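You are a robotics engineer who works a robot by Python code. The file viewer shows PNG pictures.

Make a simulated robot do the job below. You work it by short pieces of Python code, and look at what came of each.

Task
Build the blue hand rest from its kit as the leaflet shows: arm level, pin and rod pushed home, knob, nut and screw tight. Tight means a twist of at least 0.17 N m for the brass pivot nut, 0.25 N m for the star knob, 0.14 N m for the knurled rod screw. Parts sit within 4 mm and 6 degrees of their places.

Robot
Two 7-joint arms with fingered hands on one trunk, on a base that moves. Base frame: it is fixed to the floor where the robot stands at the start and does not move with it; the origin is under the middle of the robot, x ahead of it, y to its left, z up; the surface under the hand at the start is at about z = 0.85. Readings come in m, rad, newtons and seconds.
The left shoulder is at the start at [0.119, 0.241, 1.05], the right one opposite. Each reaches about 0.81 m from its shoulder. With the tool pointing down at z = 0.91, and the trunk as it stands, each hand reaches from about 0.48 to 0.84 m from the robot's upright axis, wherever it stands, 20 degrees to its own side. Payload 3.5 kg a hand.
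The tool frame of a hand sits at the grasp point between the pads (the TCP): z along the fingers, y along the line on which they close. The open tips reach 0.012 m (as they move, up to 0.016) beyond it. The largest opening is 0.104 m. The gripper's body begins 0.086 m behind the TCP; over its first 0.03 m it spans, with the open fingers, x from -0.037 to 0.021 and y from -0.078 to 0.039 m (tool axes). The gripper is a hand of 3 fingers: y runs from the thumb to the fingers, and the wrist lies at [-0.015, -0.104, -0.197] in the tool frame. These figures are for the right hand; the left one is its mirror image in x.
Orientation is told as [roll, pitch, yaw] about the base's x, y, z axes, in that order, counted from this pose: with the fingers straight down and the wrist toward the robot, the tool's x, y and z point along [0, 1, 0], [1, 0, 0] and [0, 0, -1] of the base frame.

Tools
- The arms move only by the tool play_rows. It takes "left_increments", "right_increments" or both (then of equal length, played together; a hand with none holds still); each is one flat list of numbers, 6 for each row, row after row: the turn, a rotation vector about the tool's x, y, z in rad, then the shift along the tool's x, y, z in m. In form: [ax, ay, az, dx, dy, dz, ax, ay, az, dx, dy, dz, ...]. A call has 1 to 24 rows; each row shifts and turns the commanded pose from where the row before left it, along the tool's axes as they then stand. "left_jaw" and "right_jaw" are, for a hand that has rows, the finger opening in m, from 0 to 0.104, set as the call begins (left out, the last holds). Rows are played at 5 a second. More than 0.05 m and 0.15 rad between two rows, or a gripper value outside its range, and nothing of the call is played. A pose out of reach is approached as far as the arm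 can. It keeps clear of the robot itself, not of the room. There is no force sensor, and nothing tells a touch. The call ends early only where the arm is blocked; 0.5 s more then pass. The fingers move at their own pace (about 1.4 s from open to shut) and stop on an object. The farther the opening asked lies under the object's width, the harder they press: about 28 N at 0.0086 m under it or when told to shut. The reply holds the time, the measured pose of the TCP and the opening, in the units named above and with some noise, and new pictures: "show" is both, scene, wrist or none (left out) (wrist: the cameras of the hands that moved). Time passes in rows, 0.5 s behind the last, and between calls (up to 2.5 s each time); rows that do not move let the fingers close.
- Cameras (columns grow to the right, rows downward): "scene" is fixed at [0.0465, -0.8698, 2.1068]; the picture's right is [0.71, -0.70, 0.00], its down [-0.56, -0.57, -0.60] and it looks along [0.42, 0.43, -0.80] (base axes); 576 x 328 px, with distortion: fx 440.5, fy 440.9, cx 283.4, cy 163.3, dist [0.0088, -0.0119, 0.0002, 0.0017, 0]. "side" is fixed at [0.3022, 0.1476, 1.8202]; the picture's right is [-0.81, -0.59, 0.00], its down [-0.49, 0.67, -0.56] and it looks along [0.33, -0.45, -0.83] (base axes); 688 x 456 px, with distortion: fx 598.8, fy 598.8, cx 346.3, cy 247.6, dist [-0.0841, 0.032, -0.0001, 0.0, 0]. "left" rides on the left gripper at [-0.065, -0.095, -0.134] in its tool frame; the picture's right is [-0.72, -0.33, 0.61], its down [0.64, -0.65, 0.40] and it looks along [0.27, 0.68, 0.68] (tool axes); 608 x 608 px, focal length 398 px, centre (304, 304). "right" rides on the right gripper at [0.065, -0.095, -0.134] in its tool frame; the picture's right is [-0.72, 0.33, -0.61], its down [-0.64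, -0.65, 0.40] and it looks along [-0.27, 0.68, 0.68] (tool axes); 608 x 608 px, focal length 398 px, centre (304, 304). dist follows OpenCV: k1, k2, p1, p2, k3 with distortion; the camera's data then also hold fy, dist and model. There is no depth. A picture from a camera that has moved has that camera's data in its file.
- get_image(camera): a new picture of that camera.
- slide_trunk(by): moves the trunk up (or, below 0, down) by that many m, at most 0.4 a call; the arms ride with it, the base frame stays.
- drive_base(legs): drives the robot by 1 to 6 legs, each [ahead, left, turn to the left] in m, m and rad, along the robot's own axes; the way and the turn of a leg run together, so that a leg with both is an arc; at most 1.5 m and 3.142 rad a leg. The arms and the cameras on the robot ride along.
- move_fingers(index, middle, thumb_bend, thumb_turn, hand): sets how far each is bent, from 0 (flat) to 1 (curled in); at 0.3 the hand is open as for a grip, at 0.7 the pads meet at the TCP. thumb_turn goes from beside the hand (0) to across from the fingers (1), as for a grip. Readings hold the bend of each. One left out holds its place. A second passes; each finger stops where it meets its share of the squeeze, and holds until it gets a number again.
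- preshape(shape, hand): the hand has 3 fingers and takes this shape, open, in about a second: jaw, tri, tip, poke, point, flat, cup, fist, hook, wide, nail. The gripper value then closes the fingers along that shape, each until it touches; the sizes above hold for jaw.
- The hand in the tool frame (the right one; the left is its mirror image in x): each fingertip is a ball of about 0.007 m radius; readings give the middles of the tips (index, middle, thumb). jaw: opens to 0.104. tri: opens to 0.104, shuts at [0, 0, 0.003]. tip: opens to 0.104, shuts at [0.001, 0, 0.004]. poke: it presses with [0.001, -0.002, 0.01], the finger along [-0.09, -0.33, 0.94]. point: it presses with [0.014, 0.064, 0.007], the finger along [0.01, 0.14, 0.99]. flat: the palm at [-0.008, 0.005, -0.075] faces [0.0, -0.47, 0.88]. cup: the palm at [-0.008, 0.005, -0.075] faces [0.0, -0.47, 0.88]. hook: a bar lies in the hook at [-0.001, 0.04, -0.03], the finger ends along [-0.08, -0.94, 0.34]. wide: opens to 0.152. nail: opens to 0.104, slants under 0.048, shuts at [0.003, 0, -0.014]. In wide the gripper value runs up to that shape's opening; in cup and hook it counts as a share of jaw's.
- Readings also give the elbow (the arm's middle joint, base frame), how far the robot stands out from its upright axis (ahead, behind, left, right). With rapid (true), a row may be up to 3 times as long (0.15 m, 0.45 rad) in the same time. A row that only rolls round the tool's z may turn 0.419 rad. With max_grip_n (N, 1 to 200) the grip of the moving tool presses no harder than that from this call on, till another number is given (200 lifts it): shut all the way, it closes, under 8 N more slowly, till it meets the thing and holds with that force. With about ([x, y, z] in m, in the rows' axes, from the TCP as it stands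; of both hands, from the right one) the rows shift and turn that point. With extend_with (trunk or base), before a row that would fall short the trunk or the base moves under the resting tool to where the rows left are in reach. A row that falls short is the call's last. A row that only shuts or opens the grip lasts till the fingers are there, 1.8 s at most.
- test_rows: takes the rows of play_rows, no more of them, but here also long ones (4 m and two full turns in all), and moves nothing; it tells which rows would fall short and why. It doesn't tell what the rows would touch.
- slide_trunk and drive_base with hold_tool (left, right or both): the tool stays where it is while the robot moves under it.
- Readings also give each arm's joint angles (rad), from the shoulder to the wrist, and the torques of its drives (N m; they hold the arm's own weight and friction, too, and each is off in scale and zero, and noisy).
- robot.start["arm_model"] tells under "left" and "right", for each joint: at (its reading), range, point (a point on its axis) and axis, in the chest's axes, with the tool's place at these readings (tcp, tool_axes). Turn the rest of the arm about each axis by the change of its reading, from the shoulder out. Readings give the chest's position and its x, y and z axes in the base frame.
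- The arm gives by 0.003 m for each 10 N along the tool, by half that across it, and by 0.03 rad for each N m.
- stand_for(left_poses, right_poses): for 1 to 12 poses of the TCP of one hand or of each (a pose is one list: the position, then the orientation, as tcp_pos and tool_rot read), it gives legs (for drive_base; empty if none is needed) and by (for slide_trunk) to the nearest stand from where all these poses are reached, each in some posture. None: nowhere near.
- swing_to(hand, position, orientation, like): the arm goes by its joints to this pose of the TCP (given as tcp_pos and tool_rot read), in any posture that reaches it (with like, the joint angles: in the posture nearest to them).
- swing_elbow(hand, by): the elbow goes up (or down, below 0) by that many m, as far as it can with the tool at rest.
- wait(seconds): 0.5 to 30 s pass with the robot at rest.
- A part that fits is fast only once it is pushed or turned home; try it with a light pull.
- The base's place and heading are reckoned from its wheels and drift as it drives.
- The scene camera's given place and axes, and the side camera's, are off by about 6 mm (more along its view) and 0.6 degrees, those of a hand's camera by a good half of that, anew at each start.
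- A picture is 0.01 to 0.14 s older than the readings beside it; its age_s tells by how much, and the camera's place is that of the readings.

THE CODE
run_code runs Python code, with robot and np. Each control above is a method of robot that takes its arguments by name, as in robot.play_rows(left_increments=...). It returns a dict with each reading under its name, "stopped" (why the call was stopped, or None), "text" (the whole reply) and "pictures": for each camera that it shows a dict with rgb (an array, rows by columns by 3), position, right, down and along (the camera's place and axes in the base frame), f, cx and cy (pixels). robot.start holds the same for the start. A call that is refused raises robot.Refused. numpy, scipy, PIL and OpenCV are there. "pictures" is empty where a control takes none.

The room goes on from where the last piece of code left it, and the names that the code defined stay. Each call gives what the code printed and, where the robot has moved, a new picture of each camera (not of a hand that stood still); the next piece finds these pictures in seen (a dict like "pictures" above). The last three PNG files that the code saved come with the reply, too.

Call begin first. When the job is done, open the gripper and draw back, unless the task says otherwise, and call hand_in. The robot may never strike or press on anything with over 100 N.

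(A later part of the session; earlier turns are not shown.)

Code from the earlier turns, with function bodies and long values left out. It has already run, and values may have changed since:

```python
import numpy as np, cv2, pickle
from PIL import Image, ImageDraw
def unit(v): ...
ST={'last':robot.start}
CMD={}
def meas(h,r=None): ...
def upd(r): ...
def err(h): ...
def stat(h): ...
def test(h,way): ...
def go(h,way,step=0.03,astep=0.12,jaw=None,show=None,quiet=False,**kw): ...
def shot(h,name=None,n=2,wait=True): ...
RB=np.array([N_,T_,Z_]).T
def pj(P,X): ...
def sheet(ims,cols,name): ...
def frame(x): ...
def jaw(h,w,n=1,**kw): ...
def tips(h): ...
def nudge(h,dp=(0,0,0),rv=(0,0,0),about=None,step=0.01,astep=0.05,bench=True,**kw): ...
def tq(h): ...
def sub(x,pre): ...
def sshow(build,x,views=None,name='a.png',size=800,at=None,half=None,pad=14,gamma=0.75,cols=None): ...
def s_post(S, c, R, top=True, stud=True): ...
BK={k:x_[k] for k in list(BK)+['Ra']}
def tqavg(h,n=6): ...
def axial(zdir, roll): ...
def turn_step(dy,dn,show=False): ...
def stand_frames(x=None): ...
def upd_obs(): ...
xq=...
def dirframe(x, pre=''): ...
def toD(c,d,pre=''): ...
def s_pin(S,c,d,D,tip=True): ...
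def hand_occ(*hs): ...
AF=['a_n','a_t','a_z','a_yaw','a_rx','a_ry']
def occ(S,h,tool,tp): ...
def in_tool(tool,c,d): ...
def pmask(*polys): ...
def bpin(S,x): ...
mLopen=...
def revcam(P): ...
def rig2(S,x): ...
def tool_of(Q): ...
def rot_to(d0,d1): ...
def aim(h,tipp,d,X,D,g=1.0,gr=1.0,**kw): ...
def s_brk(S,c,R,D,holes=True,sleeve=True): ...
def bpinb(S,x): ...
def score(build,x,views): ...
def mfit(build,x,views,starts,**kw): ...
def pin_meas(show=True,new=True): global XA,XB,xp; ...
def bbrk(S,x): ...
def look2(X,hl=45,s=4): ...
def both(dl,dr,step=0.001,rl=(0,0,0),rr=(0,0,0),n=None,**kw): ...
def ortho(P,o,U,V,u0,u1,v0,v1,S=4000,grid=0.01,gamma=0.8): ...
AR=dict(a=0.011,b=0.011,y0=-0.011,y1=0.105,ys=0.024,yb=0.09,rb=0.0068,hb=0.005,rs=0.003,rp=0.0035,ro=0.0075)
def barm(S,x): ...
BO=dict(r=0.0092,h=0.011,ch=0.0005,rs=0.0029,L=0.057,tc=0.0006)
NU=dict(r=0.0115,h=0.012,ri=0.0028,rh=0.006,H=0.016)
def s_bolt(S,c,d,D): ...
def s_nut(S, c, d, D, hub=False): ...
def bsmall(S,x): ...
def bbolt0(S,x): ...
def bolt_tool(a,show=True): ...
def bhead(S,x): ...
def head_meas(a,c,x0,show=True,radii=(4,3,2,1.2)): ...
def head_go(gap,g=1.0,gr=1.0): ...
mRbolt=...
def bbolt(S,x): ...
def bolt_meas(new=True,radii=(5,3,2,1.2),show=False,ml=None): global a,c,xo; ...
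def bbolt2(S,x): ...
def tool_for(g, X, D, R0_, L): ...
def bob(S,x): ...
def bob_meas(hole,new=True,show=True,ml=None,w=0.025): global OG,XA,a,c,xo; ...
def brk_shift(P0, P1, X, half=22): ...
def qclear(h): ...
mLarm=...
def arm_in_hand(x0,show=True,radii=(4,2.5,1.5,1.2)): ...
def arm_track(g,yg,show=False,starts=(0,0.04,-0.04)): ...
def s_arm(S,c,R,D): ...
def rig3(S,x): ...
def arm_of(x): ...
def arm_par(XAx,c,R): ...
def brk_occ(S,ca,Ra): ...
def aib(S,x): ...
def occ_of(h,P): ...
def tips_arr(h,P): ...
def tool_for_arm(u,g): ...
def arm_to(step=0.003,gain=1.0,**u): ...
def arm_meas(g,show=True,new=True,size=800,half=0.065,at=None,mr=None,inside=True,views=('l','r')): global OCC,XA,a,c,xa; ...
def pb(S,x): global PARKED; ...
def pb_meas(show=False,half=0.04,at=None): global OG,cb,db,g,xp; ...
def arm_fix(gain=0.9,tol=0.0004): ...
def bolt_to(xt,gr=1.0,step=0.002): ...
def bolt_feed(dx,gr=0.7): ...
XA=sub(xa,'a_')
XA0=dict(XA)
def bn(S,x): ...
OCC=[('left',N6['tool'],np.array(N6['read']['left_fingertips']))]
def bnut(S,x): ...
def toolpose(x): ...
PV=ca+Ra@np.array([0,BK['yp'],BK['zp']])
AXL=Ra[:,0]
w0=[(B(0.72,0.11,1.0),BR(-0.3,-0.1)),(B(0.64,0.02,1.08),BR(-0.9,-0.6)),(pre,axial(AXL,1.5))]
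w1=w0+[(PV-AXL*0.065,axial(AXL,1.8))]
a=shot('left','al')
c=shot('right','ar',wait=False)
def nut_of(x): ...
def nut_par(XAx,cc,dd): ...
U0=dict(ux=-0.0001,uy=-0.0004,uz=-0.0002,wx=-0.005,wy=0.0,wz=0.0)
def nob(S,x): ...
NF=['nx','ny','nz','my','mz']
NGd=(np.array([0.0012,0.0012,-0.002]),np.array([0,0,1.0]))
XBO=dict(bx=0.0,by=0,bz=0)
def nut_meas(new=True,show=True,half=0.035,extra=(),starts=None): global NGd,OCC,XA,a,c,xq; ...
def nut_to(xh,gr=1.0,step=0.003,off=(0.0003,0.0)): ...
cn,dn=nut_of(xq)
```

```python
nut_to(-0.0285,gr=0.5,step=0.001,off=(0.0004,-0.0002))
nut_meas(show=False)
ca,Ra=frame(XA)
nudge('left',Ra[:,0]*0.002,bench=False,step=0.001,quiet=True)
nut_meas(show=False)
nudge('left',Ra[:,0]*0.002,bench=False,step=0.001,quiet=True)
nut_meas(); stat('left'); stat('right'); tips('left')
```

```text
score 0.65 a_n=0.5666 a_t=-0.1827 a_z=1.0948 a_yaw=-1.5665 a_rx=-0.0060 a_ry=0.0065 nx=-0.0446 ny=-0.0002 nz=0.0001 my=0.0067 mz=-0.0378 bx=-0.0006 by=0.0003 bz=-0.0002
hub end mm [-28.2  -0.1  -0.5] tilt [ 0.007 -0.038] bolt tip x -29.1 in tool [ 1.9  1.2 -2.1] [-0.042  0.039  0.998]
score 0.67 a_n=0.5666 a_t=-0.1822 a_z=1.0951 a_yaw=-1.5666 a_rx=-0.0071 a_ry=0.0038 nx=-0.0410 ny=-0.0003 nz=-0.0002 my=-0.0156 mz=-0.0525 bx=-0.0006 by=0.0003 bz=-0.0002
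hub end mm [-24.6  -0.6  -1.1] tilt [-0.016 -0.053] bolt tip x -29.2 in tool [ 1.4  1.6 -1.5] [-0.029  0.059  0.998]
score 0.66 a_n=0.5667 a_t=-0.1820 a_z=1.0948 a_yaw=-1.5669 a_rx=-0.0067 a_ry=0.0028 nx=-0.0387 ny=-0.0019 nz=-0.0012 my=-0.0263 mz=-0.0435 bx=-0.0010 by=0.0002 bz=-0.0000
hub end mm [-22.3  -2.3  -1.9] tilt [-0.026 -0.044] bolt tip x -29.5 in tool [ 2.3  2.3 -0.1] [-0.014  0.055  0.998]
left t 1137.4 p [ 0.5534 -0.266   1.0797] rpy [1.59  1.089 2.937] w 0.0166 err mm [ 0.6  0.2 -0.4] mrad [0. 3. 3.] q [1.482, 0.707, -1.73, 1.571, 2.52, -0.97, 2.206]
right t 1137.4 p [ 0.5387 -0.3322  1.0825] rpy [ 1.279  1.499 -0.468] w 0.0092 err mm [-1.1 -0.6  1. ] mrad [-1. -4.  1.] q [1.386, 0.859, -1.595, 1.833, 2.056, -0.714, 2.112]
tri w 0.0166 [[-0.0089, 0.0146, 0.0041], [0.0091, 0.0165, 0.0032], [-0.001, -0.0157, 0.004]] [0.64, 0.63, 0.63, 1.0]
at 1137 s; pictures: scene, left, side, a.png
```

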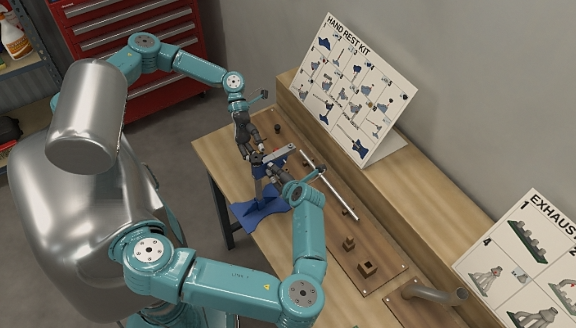

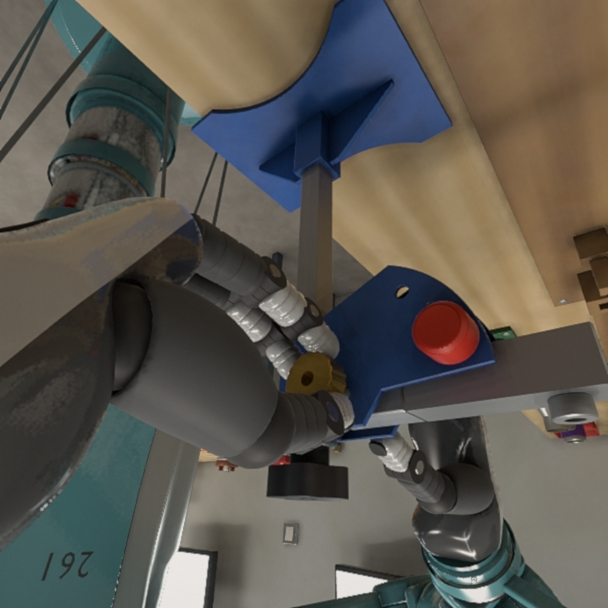

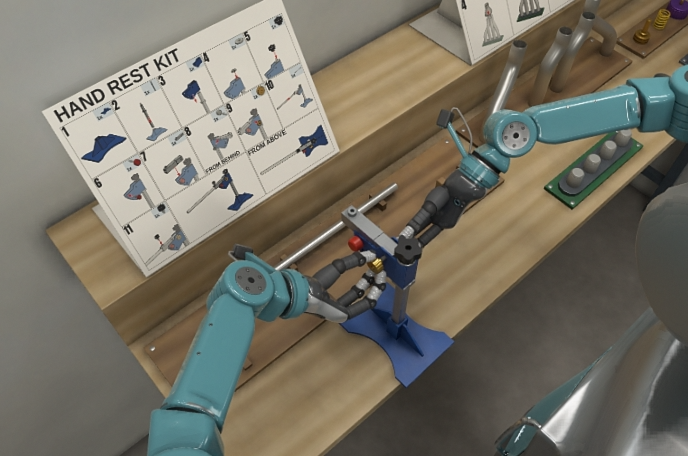

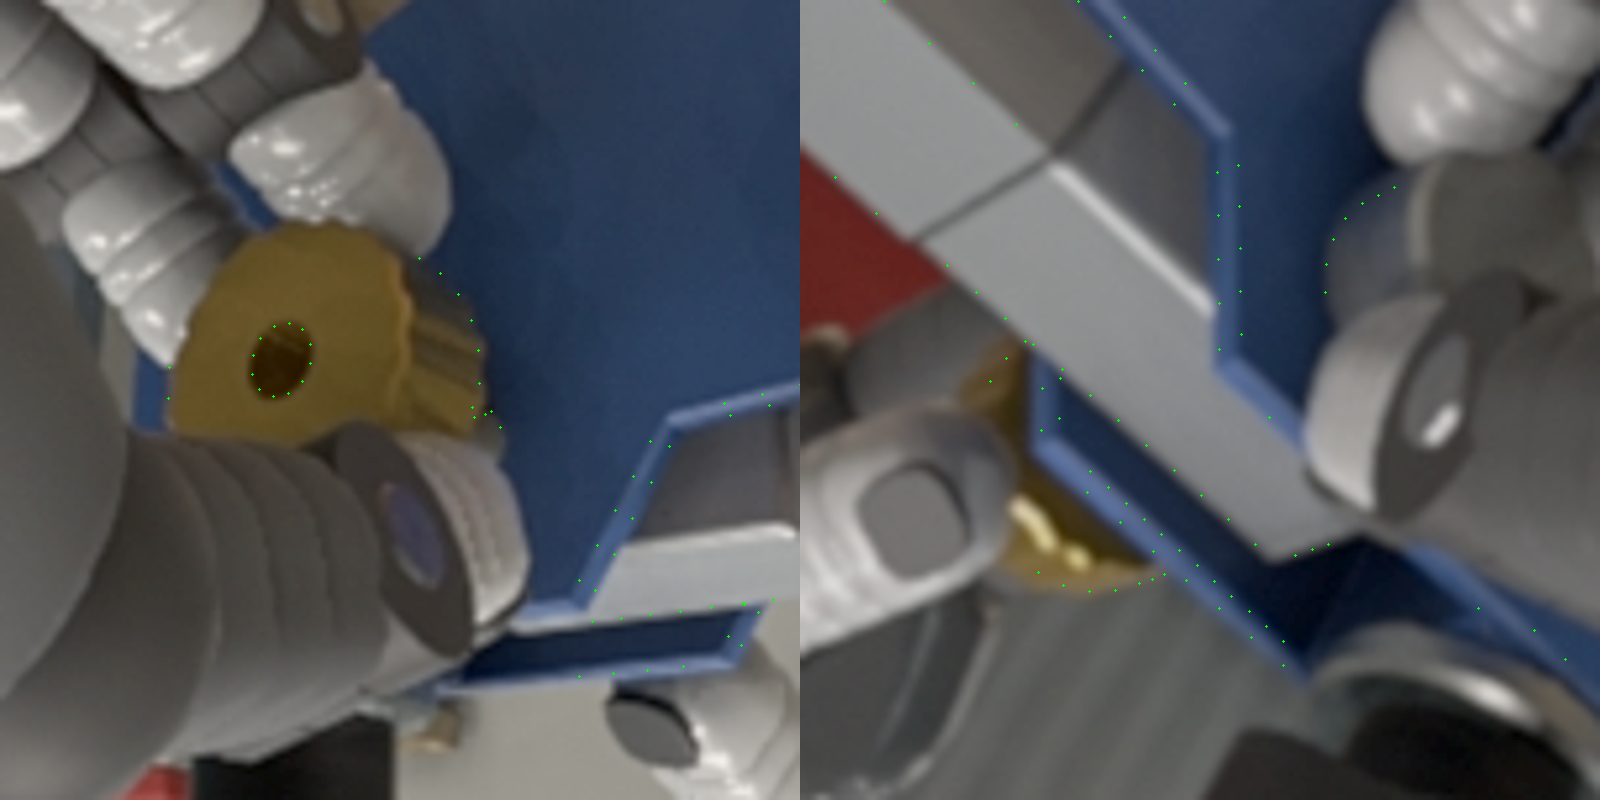

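```python
def nut_on(new=True,show=True,half=0.035,ml=None,quiet=False):
    global a,c,OCC,XA,xq,NGd
    if new:
        a=shot('left','al',n=2); c=shot('right','ar',n=1,wait=False)
    a['mask']=mLarm if ml is None else ml; c['mask']=mRbolt
    OCC=[('left',a['tool'],np.array(a['read']['left_fingertips'])),('right',c['tool'],np.array(c['read']['right_fingertips']))]
    x={'a_'+k:v for k,v in XA.items()}; x.update(bx=0,by=0.0002,bz=0,rh=NU['rh'],H=NU['H'])
    ca,Ra=frame(XA)
    x.update(nx=(Ra.T@(a['tool'][0]-ca))[0]-0.002 if ml is None else xq['nx'],ny=0.0002,nz=0,my=0,mz=0)
    pr={'a_z':0.0007,'a_n':0.0015,'a_t':0.002,'a_rx':0.006,'a_ry':0.008,'a_yaw':0.015}
    pr={k:(XA0[k[2:]],v) for k,v in pr.items()}
    pr.update(bx=(0,0.0005),my=(0,0.006),mz=(0,0.006),ny=(0.0002,0.0001),nz=(0,0.0001))
    import io,contextlib
    with contextlib.redirect_stdout(io.StringIO()):
        xq=mfit(nob,x,[a,c],[{},{'nx':0.0012},{'nx':-0.0012}],free=AF+NF+['bx'],radii=(4,2.5,1.5,1.2),prior=pr,sp=0.0007,sa=0.0015)
    XA=sub(xq,'a_'); cn,dn=nut_of(xq); NGd=in_tool(a['tool'],cn,dn)
    gap=-BK['w']-(xq['nx']+NU['H'])
    if not quiet: print('t %.0f gap %.1f mm'%(ST['last']['clock'],gap*1000),'lat',np.round([xq['ny']*1000,xq['nz']*1000],1),'tilt',np.round([xq['my'],xq['mz']],3),'bx %.1f'%(xq['bx']*1000),'brk n %.4f t %.4f yaw %.3f'%(XA['n'],XA['t'],XA['yaw']),'in tool',(NGd[0]*1000).round(1),NGd[1].round(3))
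    if show: sshow(nob,xq,None,'a.png',size=800,at=cn+dn*0.018,half=half)
    return gap
nut_on(new=False,show=False)
for i in range(3):
    ca,Ra=frame(XA)
    nudge('left',Ra[:,0]*0.002,bench=False,step=0.001,quiet=True)
    gap=nut_on(show=(i==2))
    if XA['t']<-0.1835 or xq['bx']>0.0012 or NGd[0][2]<-0.0035: break
stat('left'); stat('right')
```

```text
t 1137 gap 10.6 mm lat [ 0.2 -0.1] tilt [ 0.001 -0.002] bx -0.5 brk n 0.5666 t -0.1818 yaw -1.568 in tool [ 1.1  0.3 -2.9] [-0.019  0.006  1.   ]
t 1139 gap 7.2 mm lat [ 0.2 -0.1] tilt [-0.001  0.   ] bx -0.0 brk n 0.5665 t -0.1819 yaw -1.557 in tool [ 1.3  2.  -2.9] [-0.025  0.001  1.   ]
t 1140 gap 6.1 mm lat [0.2 0.1] tilt [-0.001 -0.   ] bx 0.2 brk n 0.5658 t -0.1817 yaw -1.569 in tool [ 1.2  1.3 -3.5] [-0.017  0.007  1.   ]
left t 1140.0 p [ 0.5525 -0.2699  1.0797] rpy [1.591 1.089 2.937] w 0.0156 err mm [ 0.5  0.2 -0.4] mrad [-0.  3.  3.] q [1.48, 0.696, -1.728, 1.571, 2.519, -0.963, 2.213]
right t 1140.0 p [ 0.5386 -0.3322  1.0826] rpy [ 1.273  1.497 -0.473] w 0.0097 err mm [-1.2 -0.6  1.1] mrad [-2. -5.  2.] q [1.388, 0.859, -1.597, 1.833, 2.056, -0.714, 2.112]
at 1140 s; pictures: scene, left, side
```

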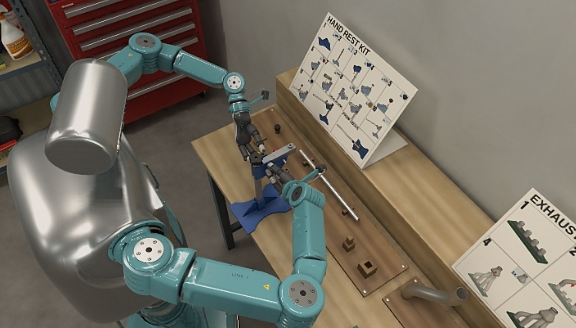

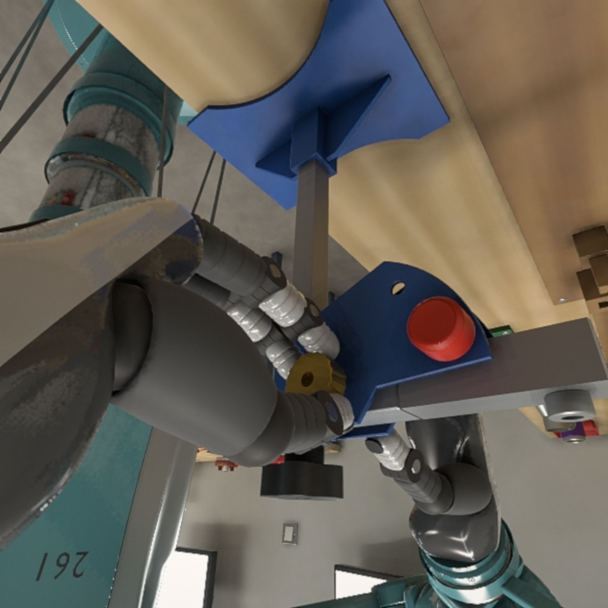

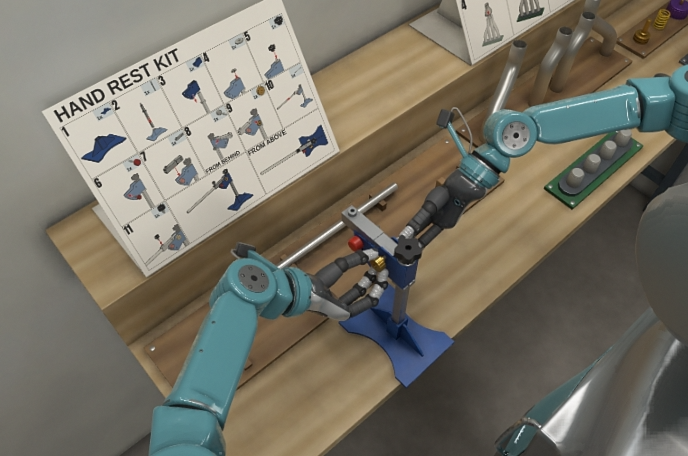

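```python
tl0=tqavg('left',4)[0]; tr0=tqavg('right',4)[0]
for i in range(2):
    ca,Ra=frame(XA)
    nudge('left',Ra[:,0]*0.0015,bench=False,step=0.001,quiet=True)
    gap=nut_on(show=True)
    print(err('left'),err('right'))
    if XA['t']<-0.1835 or xq['bx']>0.0012 : break
print((tqavg('left',4)[0]-tl0).round(2),(tqavg('right',4)[0]-tr0).round(2))
tips('left');tips('right')
```

```text
t 1145 gap 4.1 mm lat [0.1 0. ] tilt [-0.003 -0.   ] bx -0.3 brk n 0.5659 t -0.1822 yaw -1.567 in tool [ 1.8  1.9 -2.5] [-0.017  0.008  1.   ]
(array([ 0.0013, -0.0015,  0.0012]), array([-0.0004,  0.0031,  0.0026])) (array([-0.0011, -0.0006,  0.0011]), array([-0.0014, -0.0035,  0.0015]))
t 1146 gap 3.1 mm lat [0.1 0. ] tilt [-0.002 -0.001] bx -0.5 brk n 0.5655 t -0.1822 yaw -1.568 in tool [ 1.5  1.7 -2.1] [-0.018  0.008  1.   ]
(array([0.0012, 0.0005, 0.0008]), array([-0.0004,  0.0031,  0.0016])) (array([-0.001 , -0.0007,  0.0011]), array([-0.0024, -0.0052,  0.0005]))
[ 0.04 -0.19  0.14  0.27  0.04  0.1   0.02] [-0.04 -0.45  0.22  0.27  0.09  0.03  0.03]
tri w 0.0155 [[-0.0089, 0.0146, 0.0041], [0.0091, 0.0165, 0.0032], [0.0005, -0.0157, 0.0029]] [0.64, 0.63, 0.64, 1.0]
tri w 0.0097 [[0.0085, 0.012, 0.0038], [-0.0087, 0.0111, 0.0049], [-0.0005, -0.0131, 0.0032]] [0.67, 0.66, 0.66, 1.0]
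at 1150 s; pictures: scene, side, a.png
```

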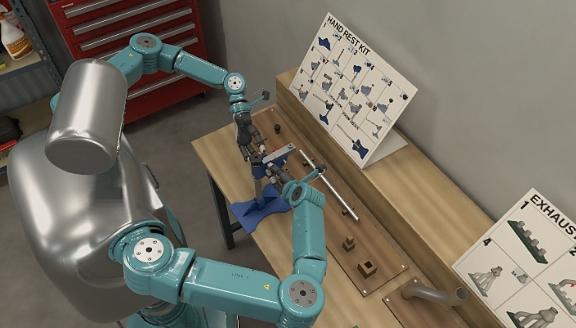

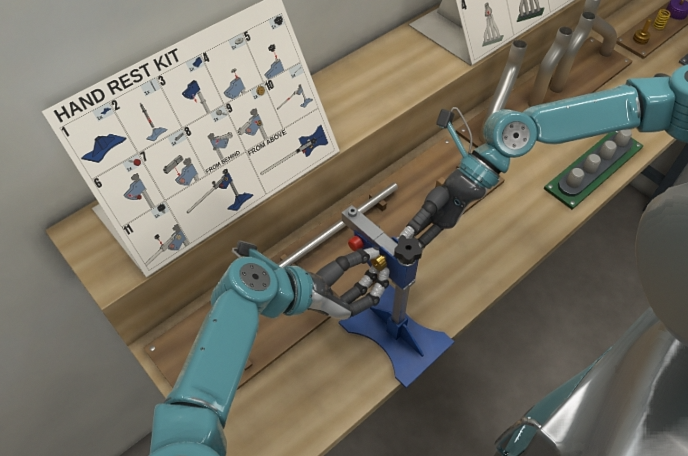

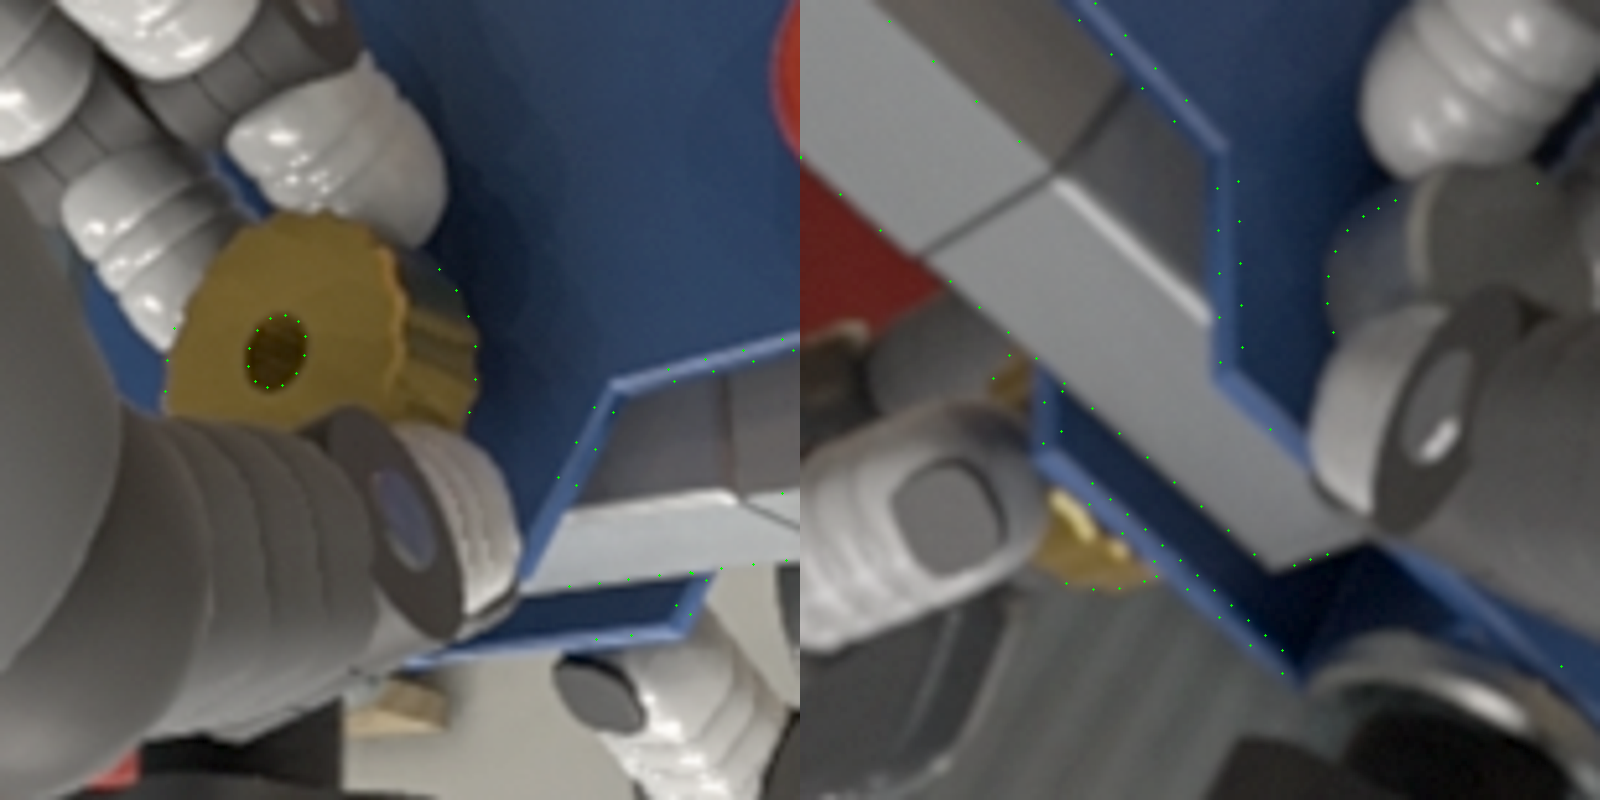

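```python
for i in range(2):
    ca,Ra=frame(XA)
    nudge('left',Ra[:,0]*0.0012,bench=False,step=0.001,quiet=True)
    gap=nut_on(show=True)
    print(RB.T@err('left')[0],RB.T@err('right')[0])
    if XA['t']<-0.1832 or xq['bx']>0.0012 : break
print((tqavg('left',4)[0]-tl0).round(2),(tqavg('right',4)[0]-tr0).round(2))
tips('left');tips('right')
```

```text
t 1152 gap 2.0 mm lat [0.2 0. ] tilt [-0.001 -0.001] bx -0.6 brk n 0.5659 t -0.1828 yaw -1.564 in tool [ 1.7  2.1 -2.8] [-0.023  0.006  1.   ]
[ 0.002  -0.001   0.0012] [-0.     -0.0001 -0.    ]
t 1153 gap 1.9 mm lat [ 0.2 -0. ] tilt [-0.001 -0.001] bx 0.1 brk n 0.5664 t -0.1822 yaw -1.566 in tool [ 1.7  1.4 -2.1] [-0.02   0.008  1.   ]
[ 0.0019  0.0013 -0.0002] [-0.0001 -0.0006 -0.0003]
[ 0.02 -1.42  0.32  0.6   0.14  0.26  0.02] [ 0.13 -1.15  0.54  0.66  0.24  0.24 -0.  ]
tri w 0.0172 [[-0.0089, 0.0146, 0.0041], [0.0078, 0.0159, 0.0041], [-0.0008, -0.0156, 0.0031]] [0.65, 0.63, 0.63, 1.0]
tri w 0.01 [[0.0085, 0.0111, 0.0041], [-0.0093, 0.0114, 0.0043], [0.0002, -0.0133, 0.0032]] [0.67, 0.67, 0.66, 1.0]
at 1157 s; pictures: scene, side, a.png
```

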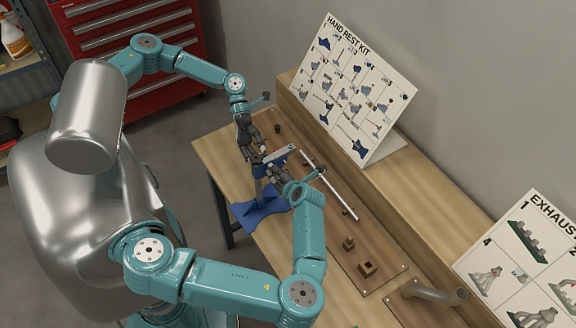

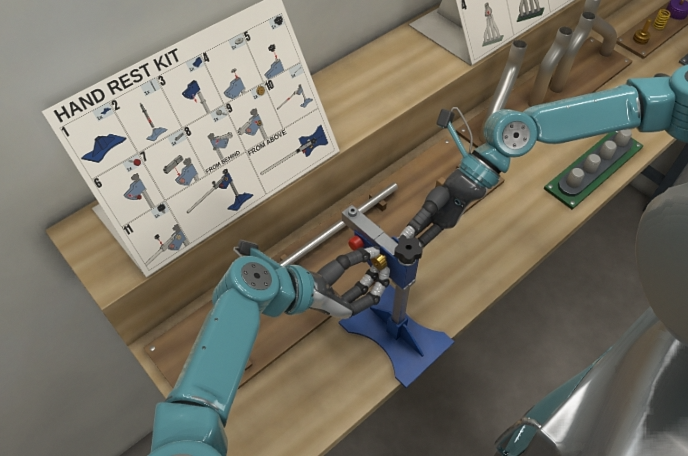

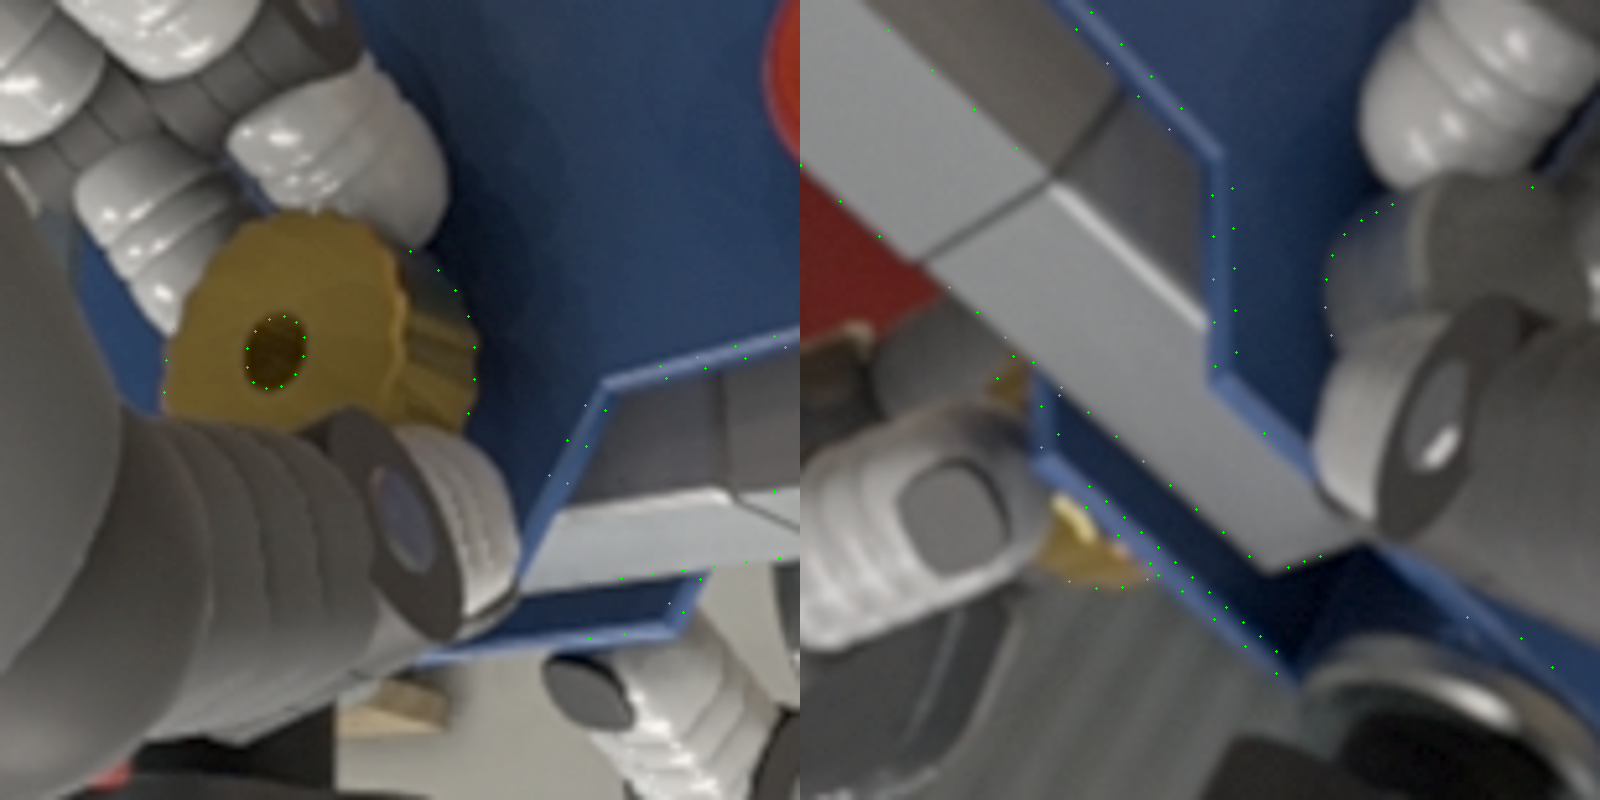

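```python
def roll_of(h):
    R=CMD[h][1]; y=RB.T@R[:,1]; return float(np.arctan2(-y[2],y[0]))
def lturn(d,feed=0.00016,astep=0.1,corr=True,G=None):
    ca,Ra=frame(XA); ax=Ra[:,0]
    G=NGd[0] if G is None else G
    p,R=CMD['left']
    nudge('left',ax*feed*d,rv=ax*d,about=p+R@G,bench=False,astep=astep,quiet=True)
    if corr:
        P=meas('left'); e=ca+Ra@np.array([0,BK['yp']+0.0002,BK['zp']])-(P[0]+P[1]@G); e-=ax*(e@ax)
        if np.linalg.norm(e)>0.0012: nudge('left',e*0.7,bench=False,quiet=True)
        return e
print(roll_of('left'),roll_of('right'))
G0=NGd[0].copy()
for d in (0.4,0.4,0.45,0.45):
    e=lturn(d,G=G0)
    gap=nut_on(show=False)
    print('roll %.2f'%roll_of('left'),'e',(RB.T@e*1000).round(1),'tq',tq('left').round(2),tq('right')[6].round(2),'q',np.round(ST['last']['left_joint angles'],2))
    if abs(XA['t']+0.182)>0.003 or abs(XA['n']-0.566)>0.003: break
cn,dn=nut_of(xq); sshow(nob,xq,None,'a.png',size=800,at=cn+dn*0.018,half=0.04)
```

```text
2.0496818175085783 1.5051971426875888
t 1160 gap 1.8 mm lat [ 0.3 -0. ] tilt [ 0.    -0.002] bx 0.1 brk n 0.5663 t -0.1822 yaw -1.564 in tool [ 2.2  1.7 -2.8] [-0.026  0.01   1.   ]
roll 1.65 e [ 1.9  0.  -0.2] tq [12.07 -1.37  7.15  1.4   0.54  0.65 -0.22] -0.02 q [ 1.5   0.77 -1.75  1.78  2.25 -0.67  2.13]
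t 1161 gap 1.7 mm lat [0.3 0. ] tilt [ 0.002 -0.002] bx 0.1 brk n 0.5661 t -0.1824 yaw -1.566 in tool [ 1.9  1.6 -3.2] [-0.021  0.013  1.   ]
roll 1.25 e [-0.1 -0.   0.2] tq [11.34 -1.76  6.62  1.59  0.08  0.85 -0.22] -0.04 q [ 1.58  0.82 -1.91  1.94  1.91 -0.32  2.15]
t 1163 gap 1.7 mm lat [0.3 0. ] tilt [0.002 0.   ] bx 0.2 brk n 0.5665 t -0.1823 yaw -1.567 in tool [ 2.1  1.9 -3.4] [-0.02  0.01  1.  ]
roll 0.80 e [-0.9  0.  -0.9] tq [ 8.98  0.76  5.29  2.01 -0.16  0.55 -0.24] -0.02 q [ 1.27  0.9  -1.65  2.06  0.81 -0.27  2.68]
t 1165 gap 1.9 mm lat [ 0.2 -0.1] tilt [ 0.002 -0.002] bx 0.5 brk n 0.5666 t -0.1817 yaw -1.564 in tool [ 2.2  1.8 -3.5] [-0.016  0.007  1.   ]
roll 0.35 e [-0.7 -0.   0.3] tq [ 6.88  2.22  4.27  2.75 -0.17  0.31 -0.3 ] -0.05 q [ 0.77  0.86 -1.2   2.06  0.25 -0.24  2.56]
at 1165 s; pictures: scene, left, side, a.png
```

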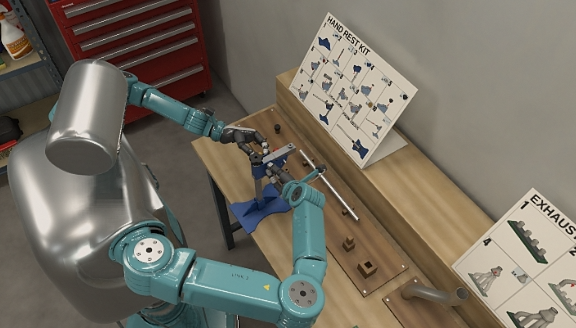

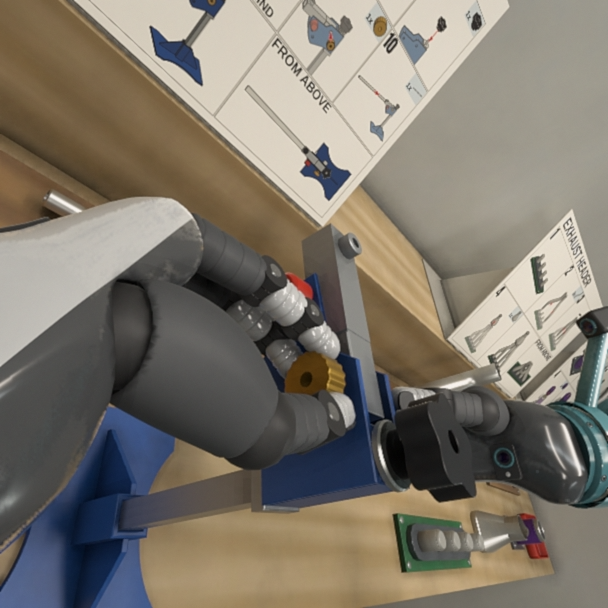

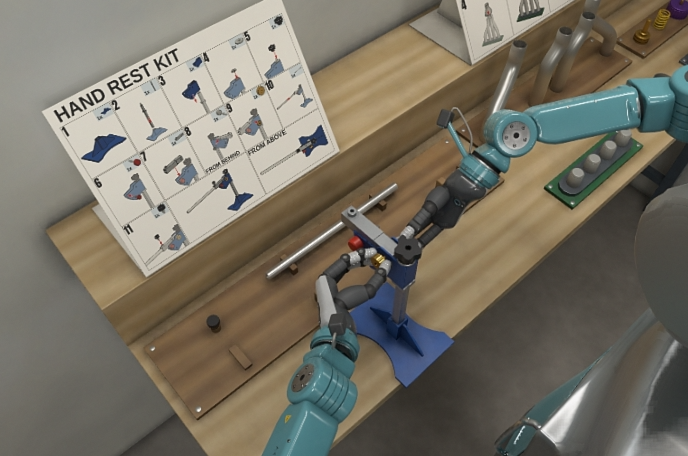

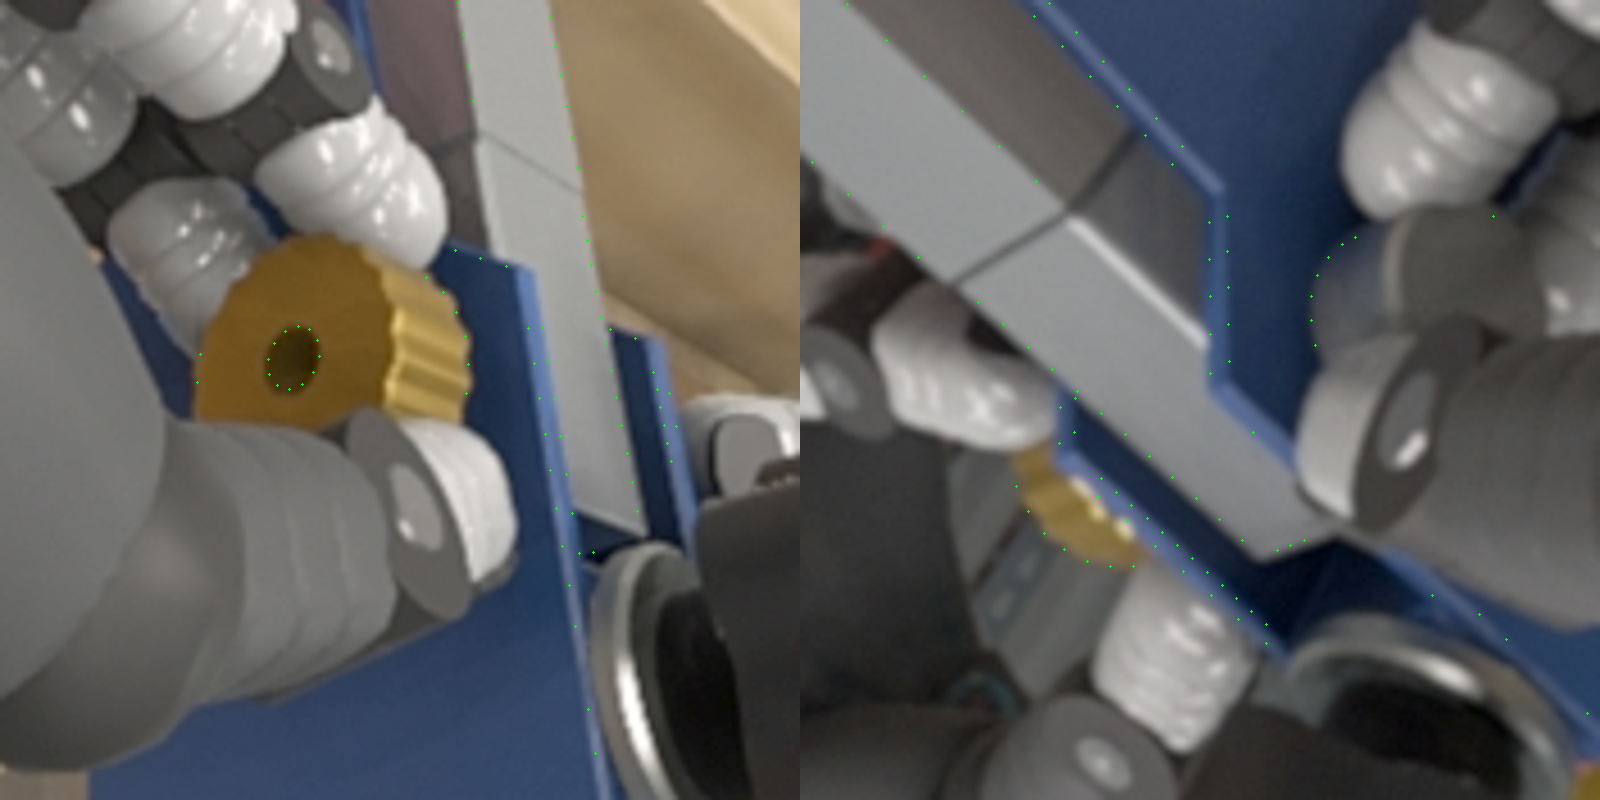

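```python
def l_pose(roll,G,gap=None):
    ca,Ra=frame(XA); R=axial(Ra[:,0],roll)
    nx=xq['nx'] if gap is None else -BK['w']-gap-NU['H']
    return ca+Ra@np.array([nx,BK['yp']+0.0002,BK['zp']])-R@G,R
GN=np.array([0.0003,0.0010,-0.0022])
def l_back(roll1,w=0.036):
    jaw('left',w,3)
    r0=roll_of('left'); n=int(np.ceil(abs(roll1-r0)/0.4))
    go('left',[l_pose(r,GN) for r in np.linspace(r0,roll1,n+1)[1:]],astep=0.14,step=0.01,quiet=True)
    p,R=l_pose(roll1,GN)
    for i in range(3):
        upd(robot.wait(seconds=0.5)); e=p-meas('left')[0]
        if np.abs(e).max()<0.0009: break
        nudge('left',e*0.85,bench=False,quiet=True)
    return e
print(l_back(2.1)); stat('left')
gap=nut_on(ml=mLopen)
```

```text
[ 0.0004  0.0008 -0.0003]
left t 1171.0 p [ 0.5515 -0.2747  1.081 ] rpy [1.585 1.042 2.95 ] w 0.0358 err mm [-0.4 -0.8  0.3] mrad [-8.  1.  3.] q [1.332, 0.689, -1.508, 1.562, 2.358, -1.047, 2.368]
t 1172 gap 1.7 mm lat [0.2 0. ] tilt [-0.001  0.001] bx 0.0 brk n 0.5659 t -0.1813 yaw -1.563 in tool [ 0.6  2.2 -3.3] [-0.001  0.006  1.   ]
at 1172 s; pictures: scene, left, side, a.png
```

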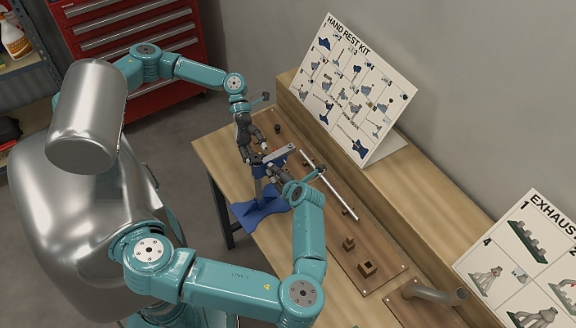

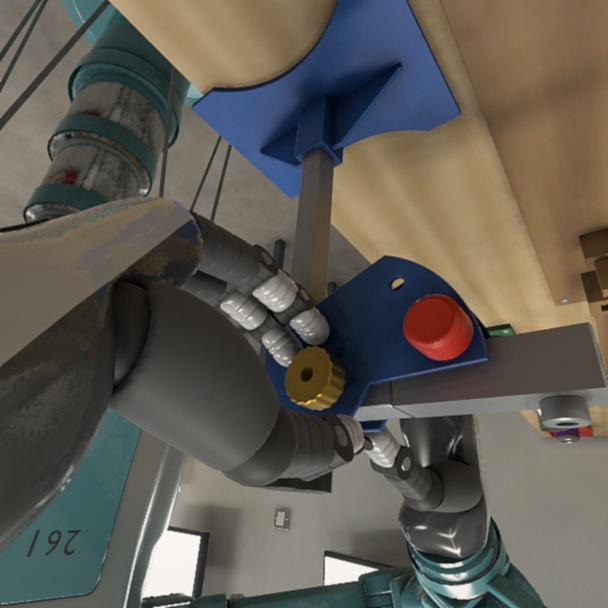

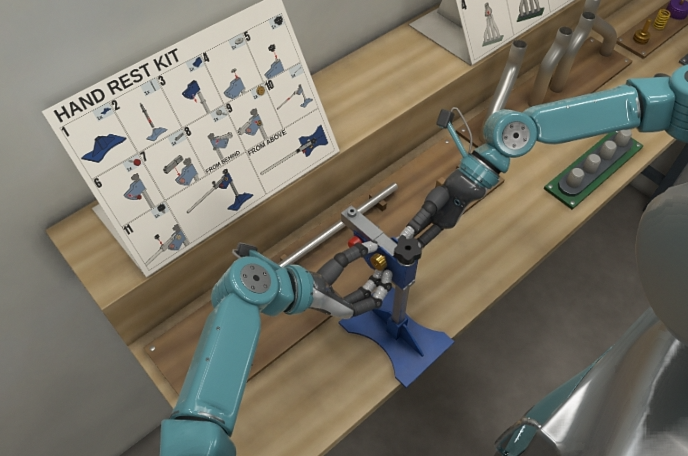

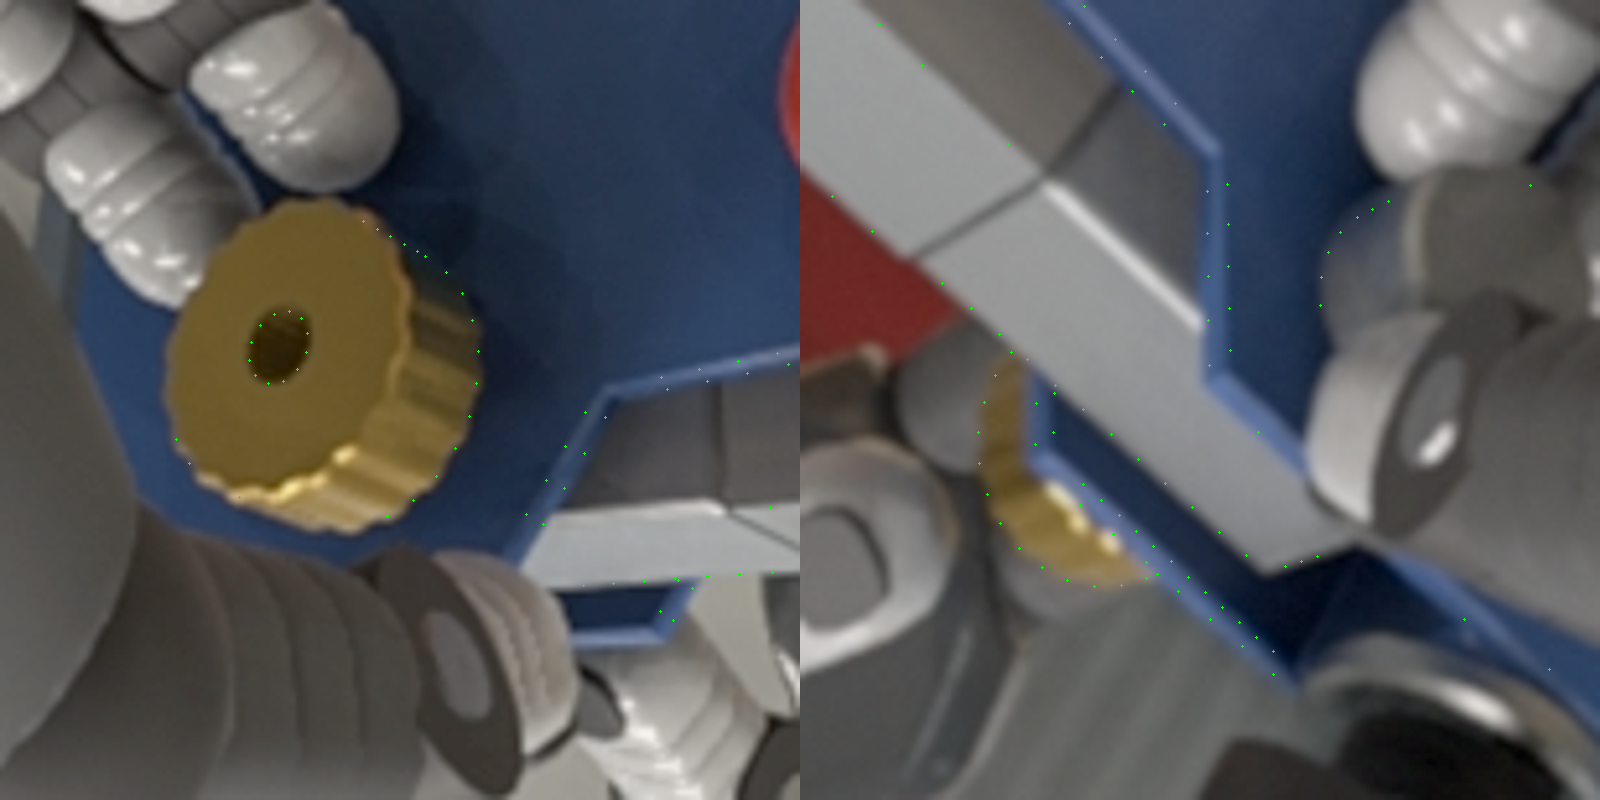

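```python
LOG=[]
def l_centre():
    e=a['tool'][1]@(NGd[0]-GN)
    if np.abs(e).max()>0.0006: nudge('left',e*0.9,bench=False,quiet=True)
def l_stroke(segs=(0.4,0.4,0.4,0.4),force=16,push=0.001,stop=-0.42):
    l_centre()
    jaw('left',0.026,1)
    jaw('left',0.0,3,max_grip_n=force)
    ca,Ra=frame(XA)
    if push: nudge('left',Ra[:,0]*push,bench=False,quiet=True)
    out=[]
    for d in segs:
        e=lturn(d,G=GN)
        t7=tq('left')[6]; r7=tq('right')[6]
        out.append((round(roll_of('left'),2),round(float(t7),2),round(float(r7),2)))
        if t7<stop: break
    LOG.append(out); print(out,'w',ST['last']['left_width'],ST['last']['right_width'])
    return out
for k in range(2):
    o=l_stroke()
    if o[-1][1]<-0.42: break
    l_back(2.1); gap=nut_on(ml=mLopen)
```

```text
[(1.7, -0.17, -0.07), (1.3, -0.28, -0.06), (0.9, -0.27, -0.07), (0.5, -0.42, -0.09)] w 0.0192 0.0086
t 1188 gap 1.7 mm lat [ 0.2 -0.1] tilt [-0.002 -0.001] bx -0.3 brk n 0.5661 t -0.1818 yaw -1.565 in tool [ 0.5  0.6 -1.4] [-0.002  0.006  1.   ]
[(1.7, -0.23, -0.06), (1.3, -0.22, -0.01), (0.9, -0.23, -0.01), (0.5, -0.19, -0.07)] w 0.0175 0.0092
t 1202 gap 1.8 mm lat [ 0.1 -0.1] tilt [-0.003 -0.   ] bx -0.6 brk n 0.5661 t -0.1820 yaw -1.567 in tool [ 0.2  1.3 -2.2] [0.    0.006 1.   ]
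at 1202 s; pictures: scene, side, a.png
```

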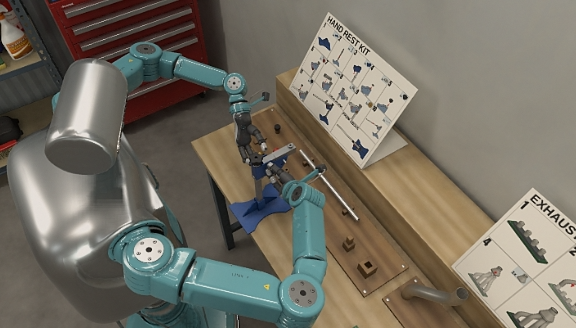

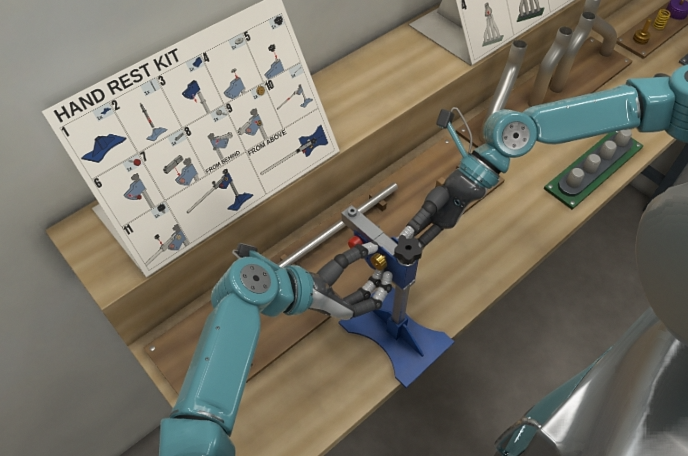

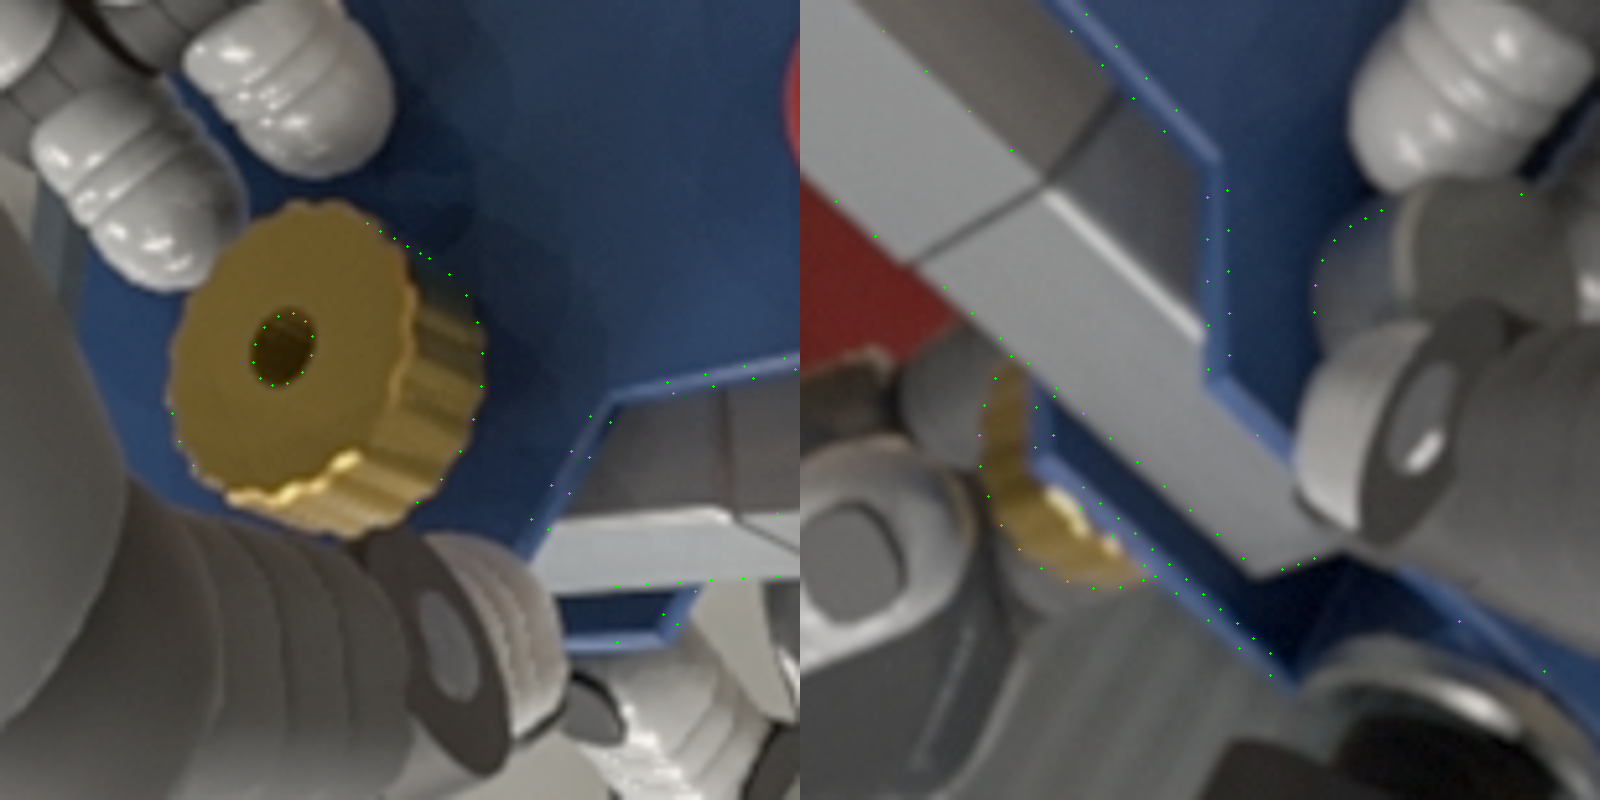

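```python
Pa=shot('left','h1',n=8); Pc=shot('right','h2',n=8,wait=False)
cn,dn=nut_of(xq); ca,Ra=frame(XA)
def enh(P,X,half,scale,lo=None,hi=None,name=None):
    uv=pj(P,X); u0,v0=int(uv[0]-half),int(uv[1]-half)
    im=np.asarray(P['rgb'],float)[v0:v0+2*half,u0:u0+2*half]
    lo=np.percentile(im,1) if lo is None else lo; hi=np.percentile(im,60) if hi is None else hi
    im=np.clip((im-lo)/(hi-lo),0,1)**0.7*255
    return Image.fromarray(im.astype(np.uint8)).resize((2*half*scale,)*2,Image.BICUBIC)
sheet([enh(Pa,cn,14,28,0,80),enh(Pc,ca+Ra@np.array([0.02,BK['yp'],BK['zp']]),36,11,10,130)],2,'a.png')
print(RB.T@err('right')[0], tqavg('right',4)[0]-tr0)
```

```text
[-0.0002  0.0002  0.0001] [ 0.45   -0.2     0.5225  0.0875  0.1175  0.1275  0.04  ]
at 1205 s; pictures: scene, side, a.png
```

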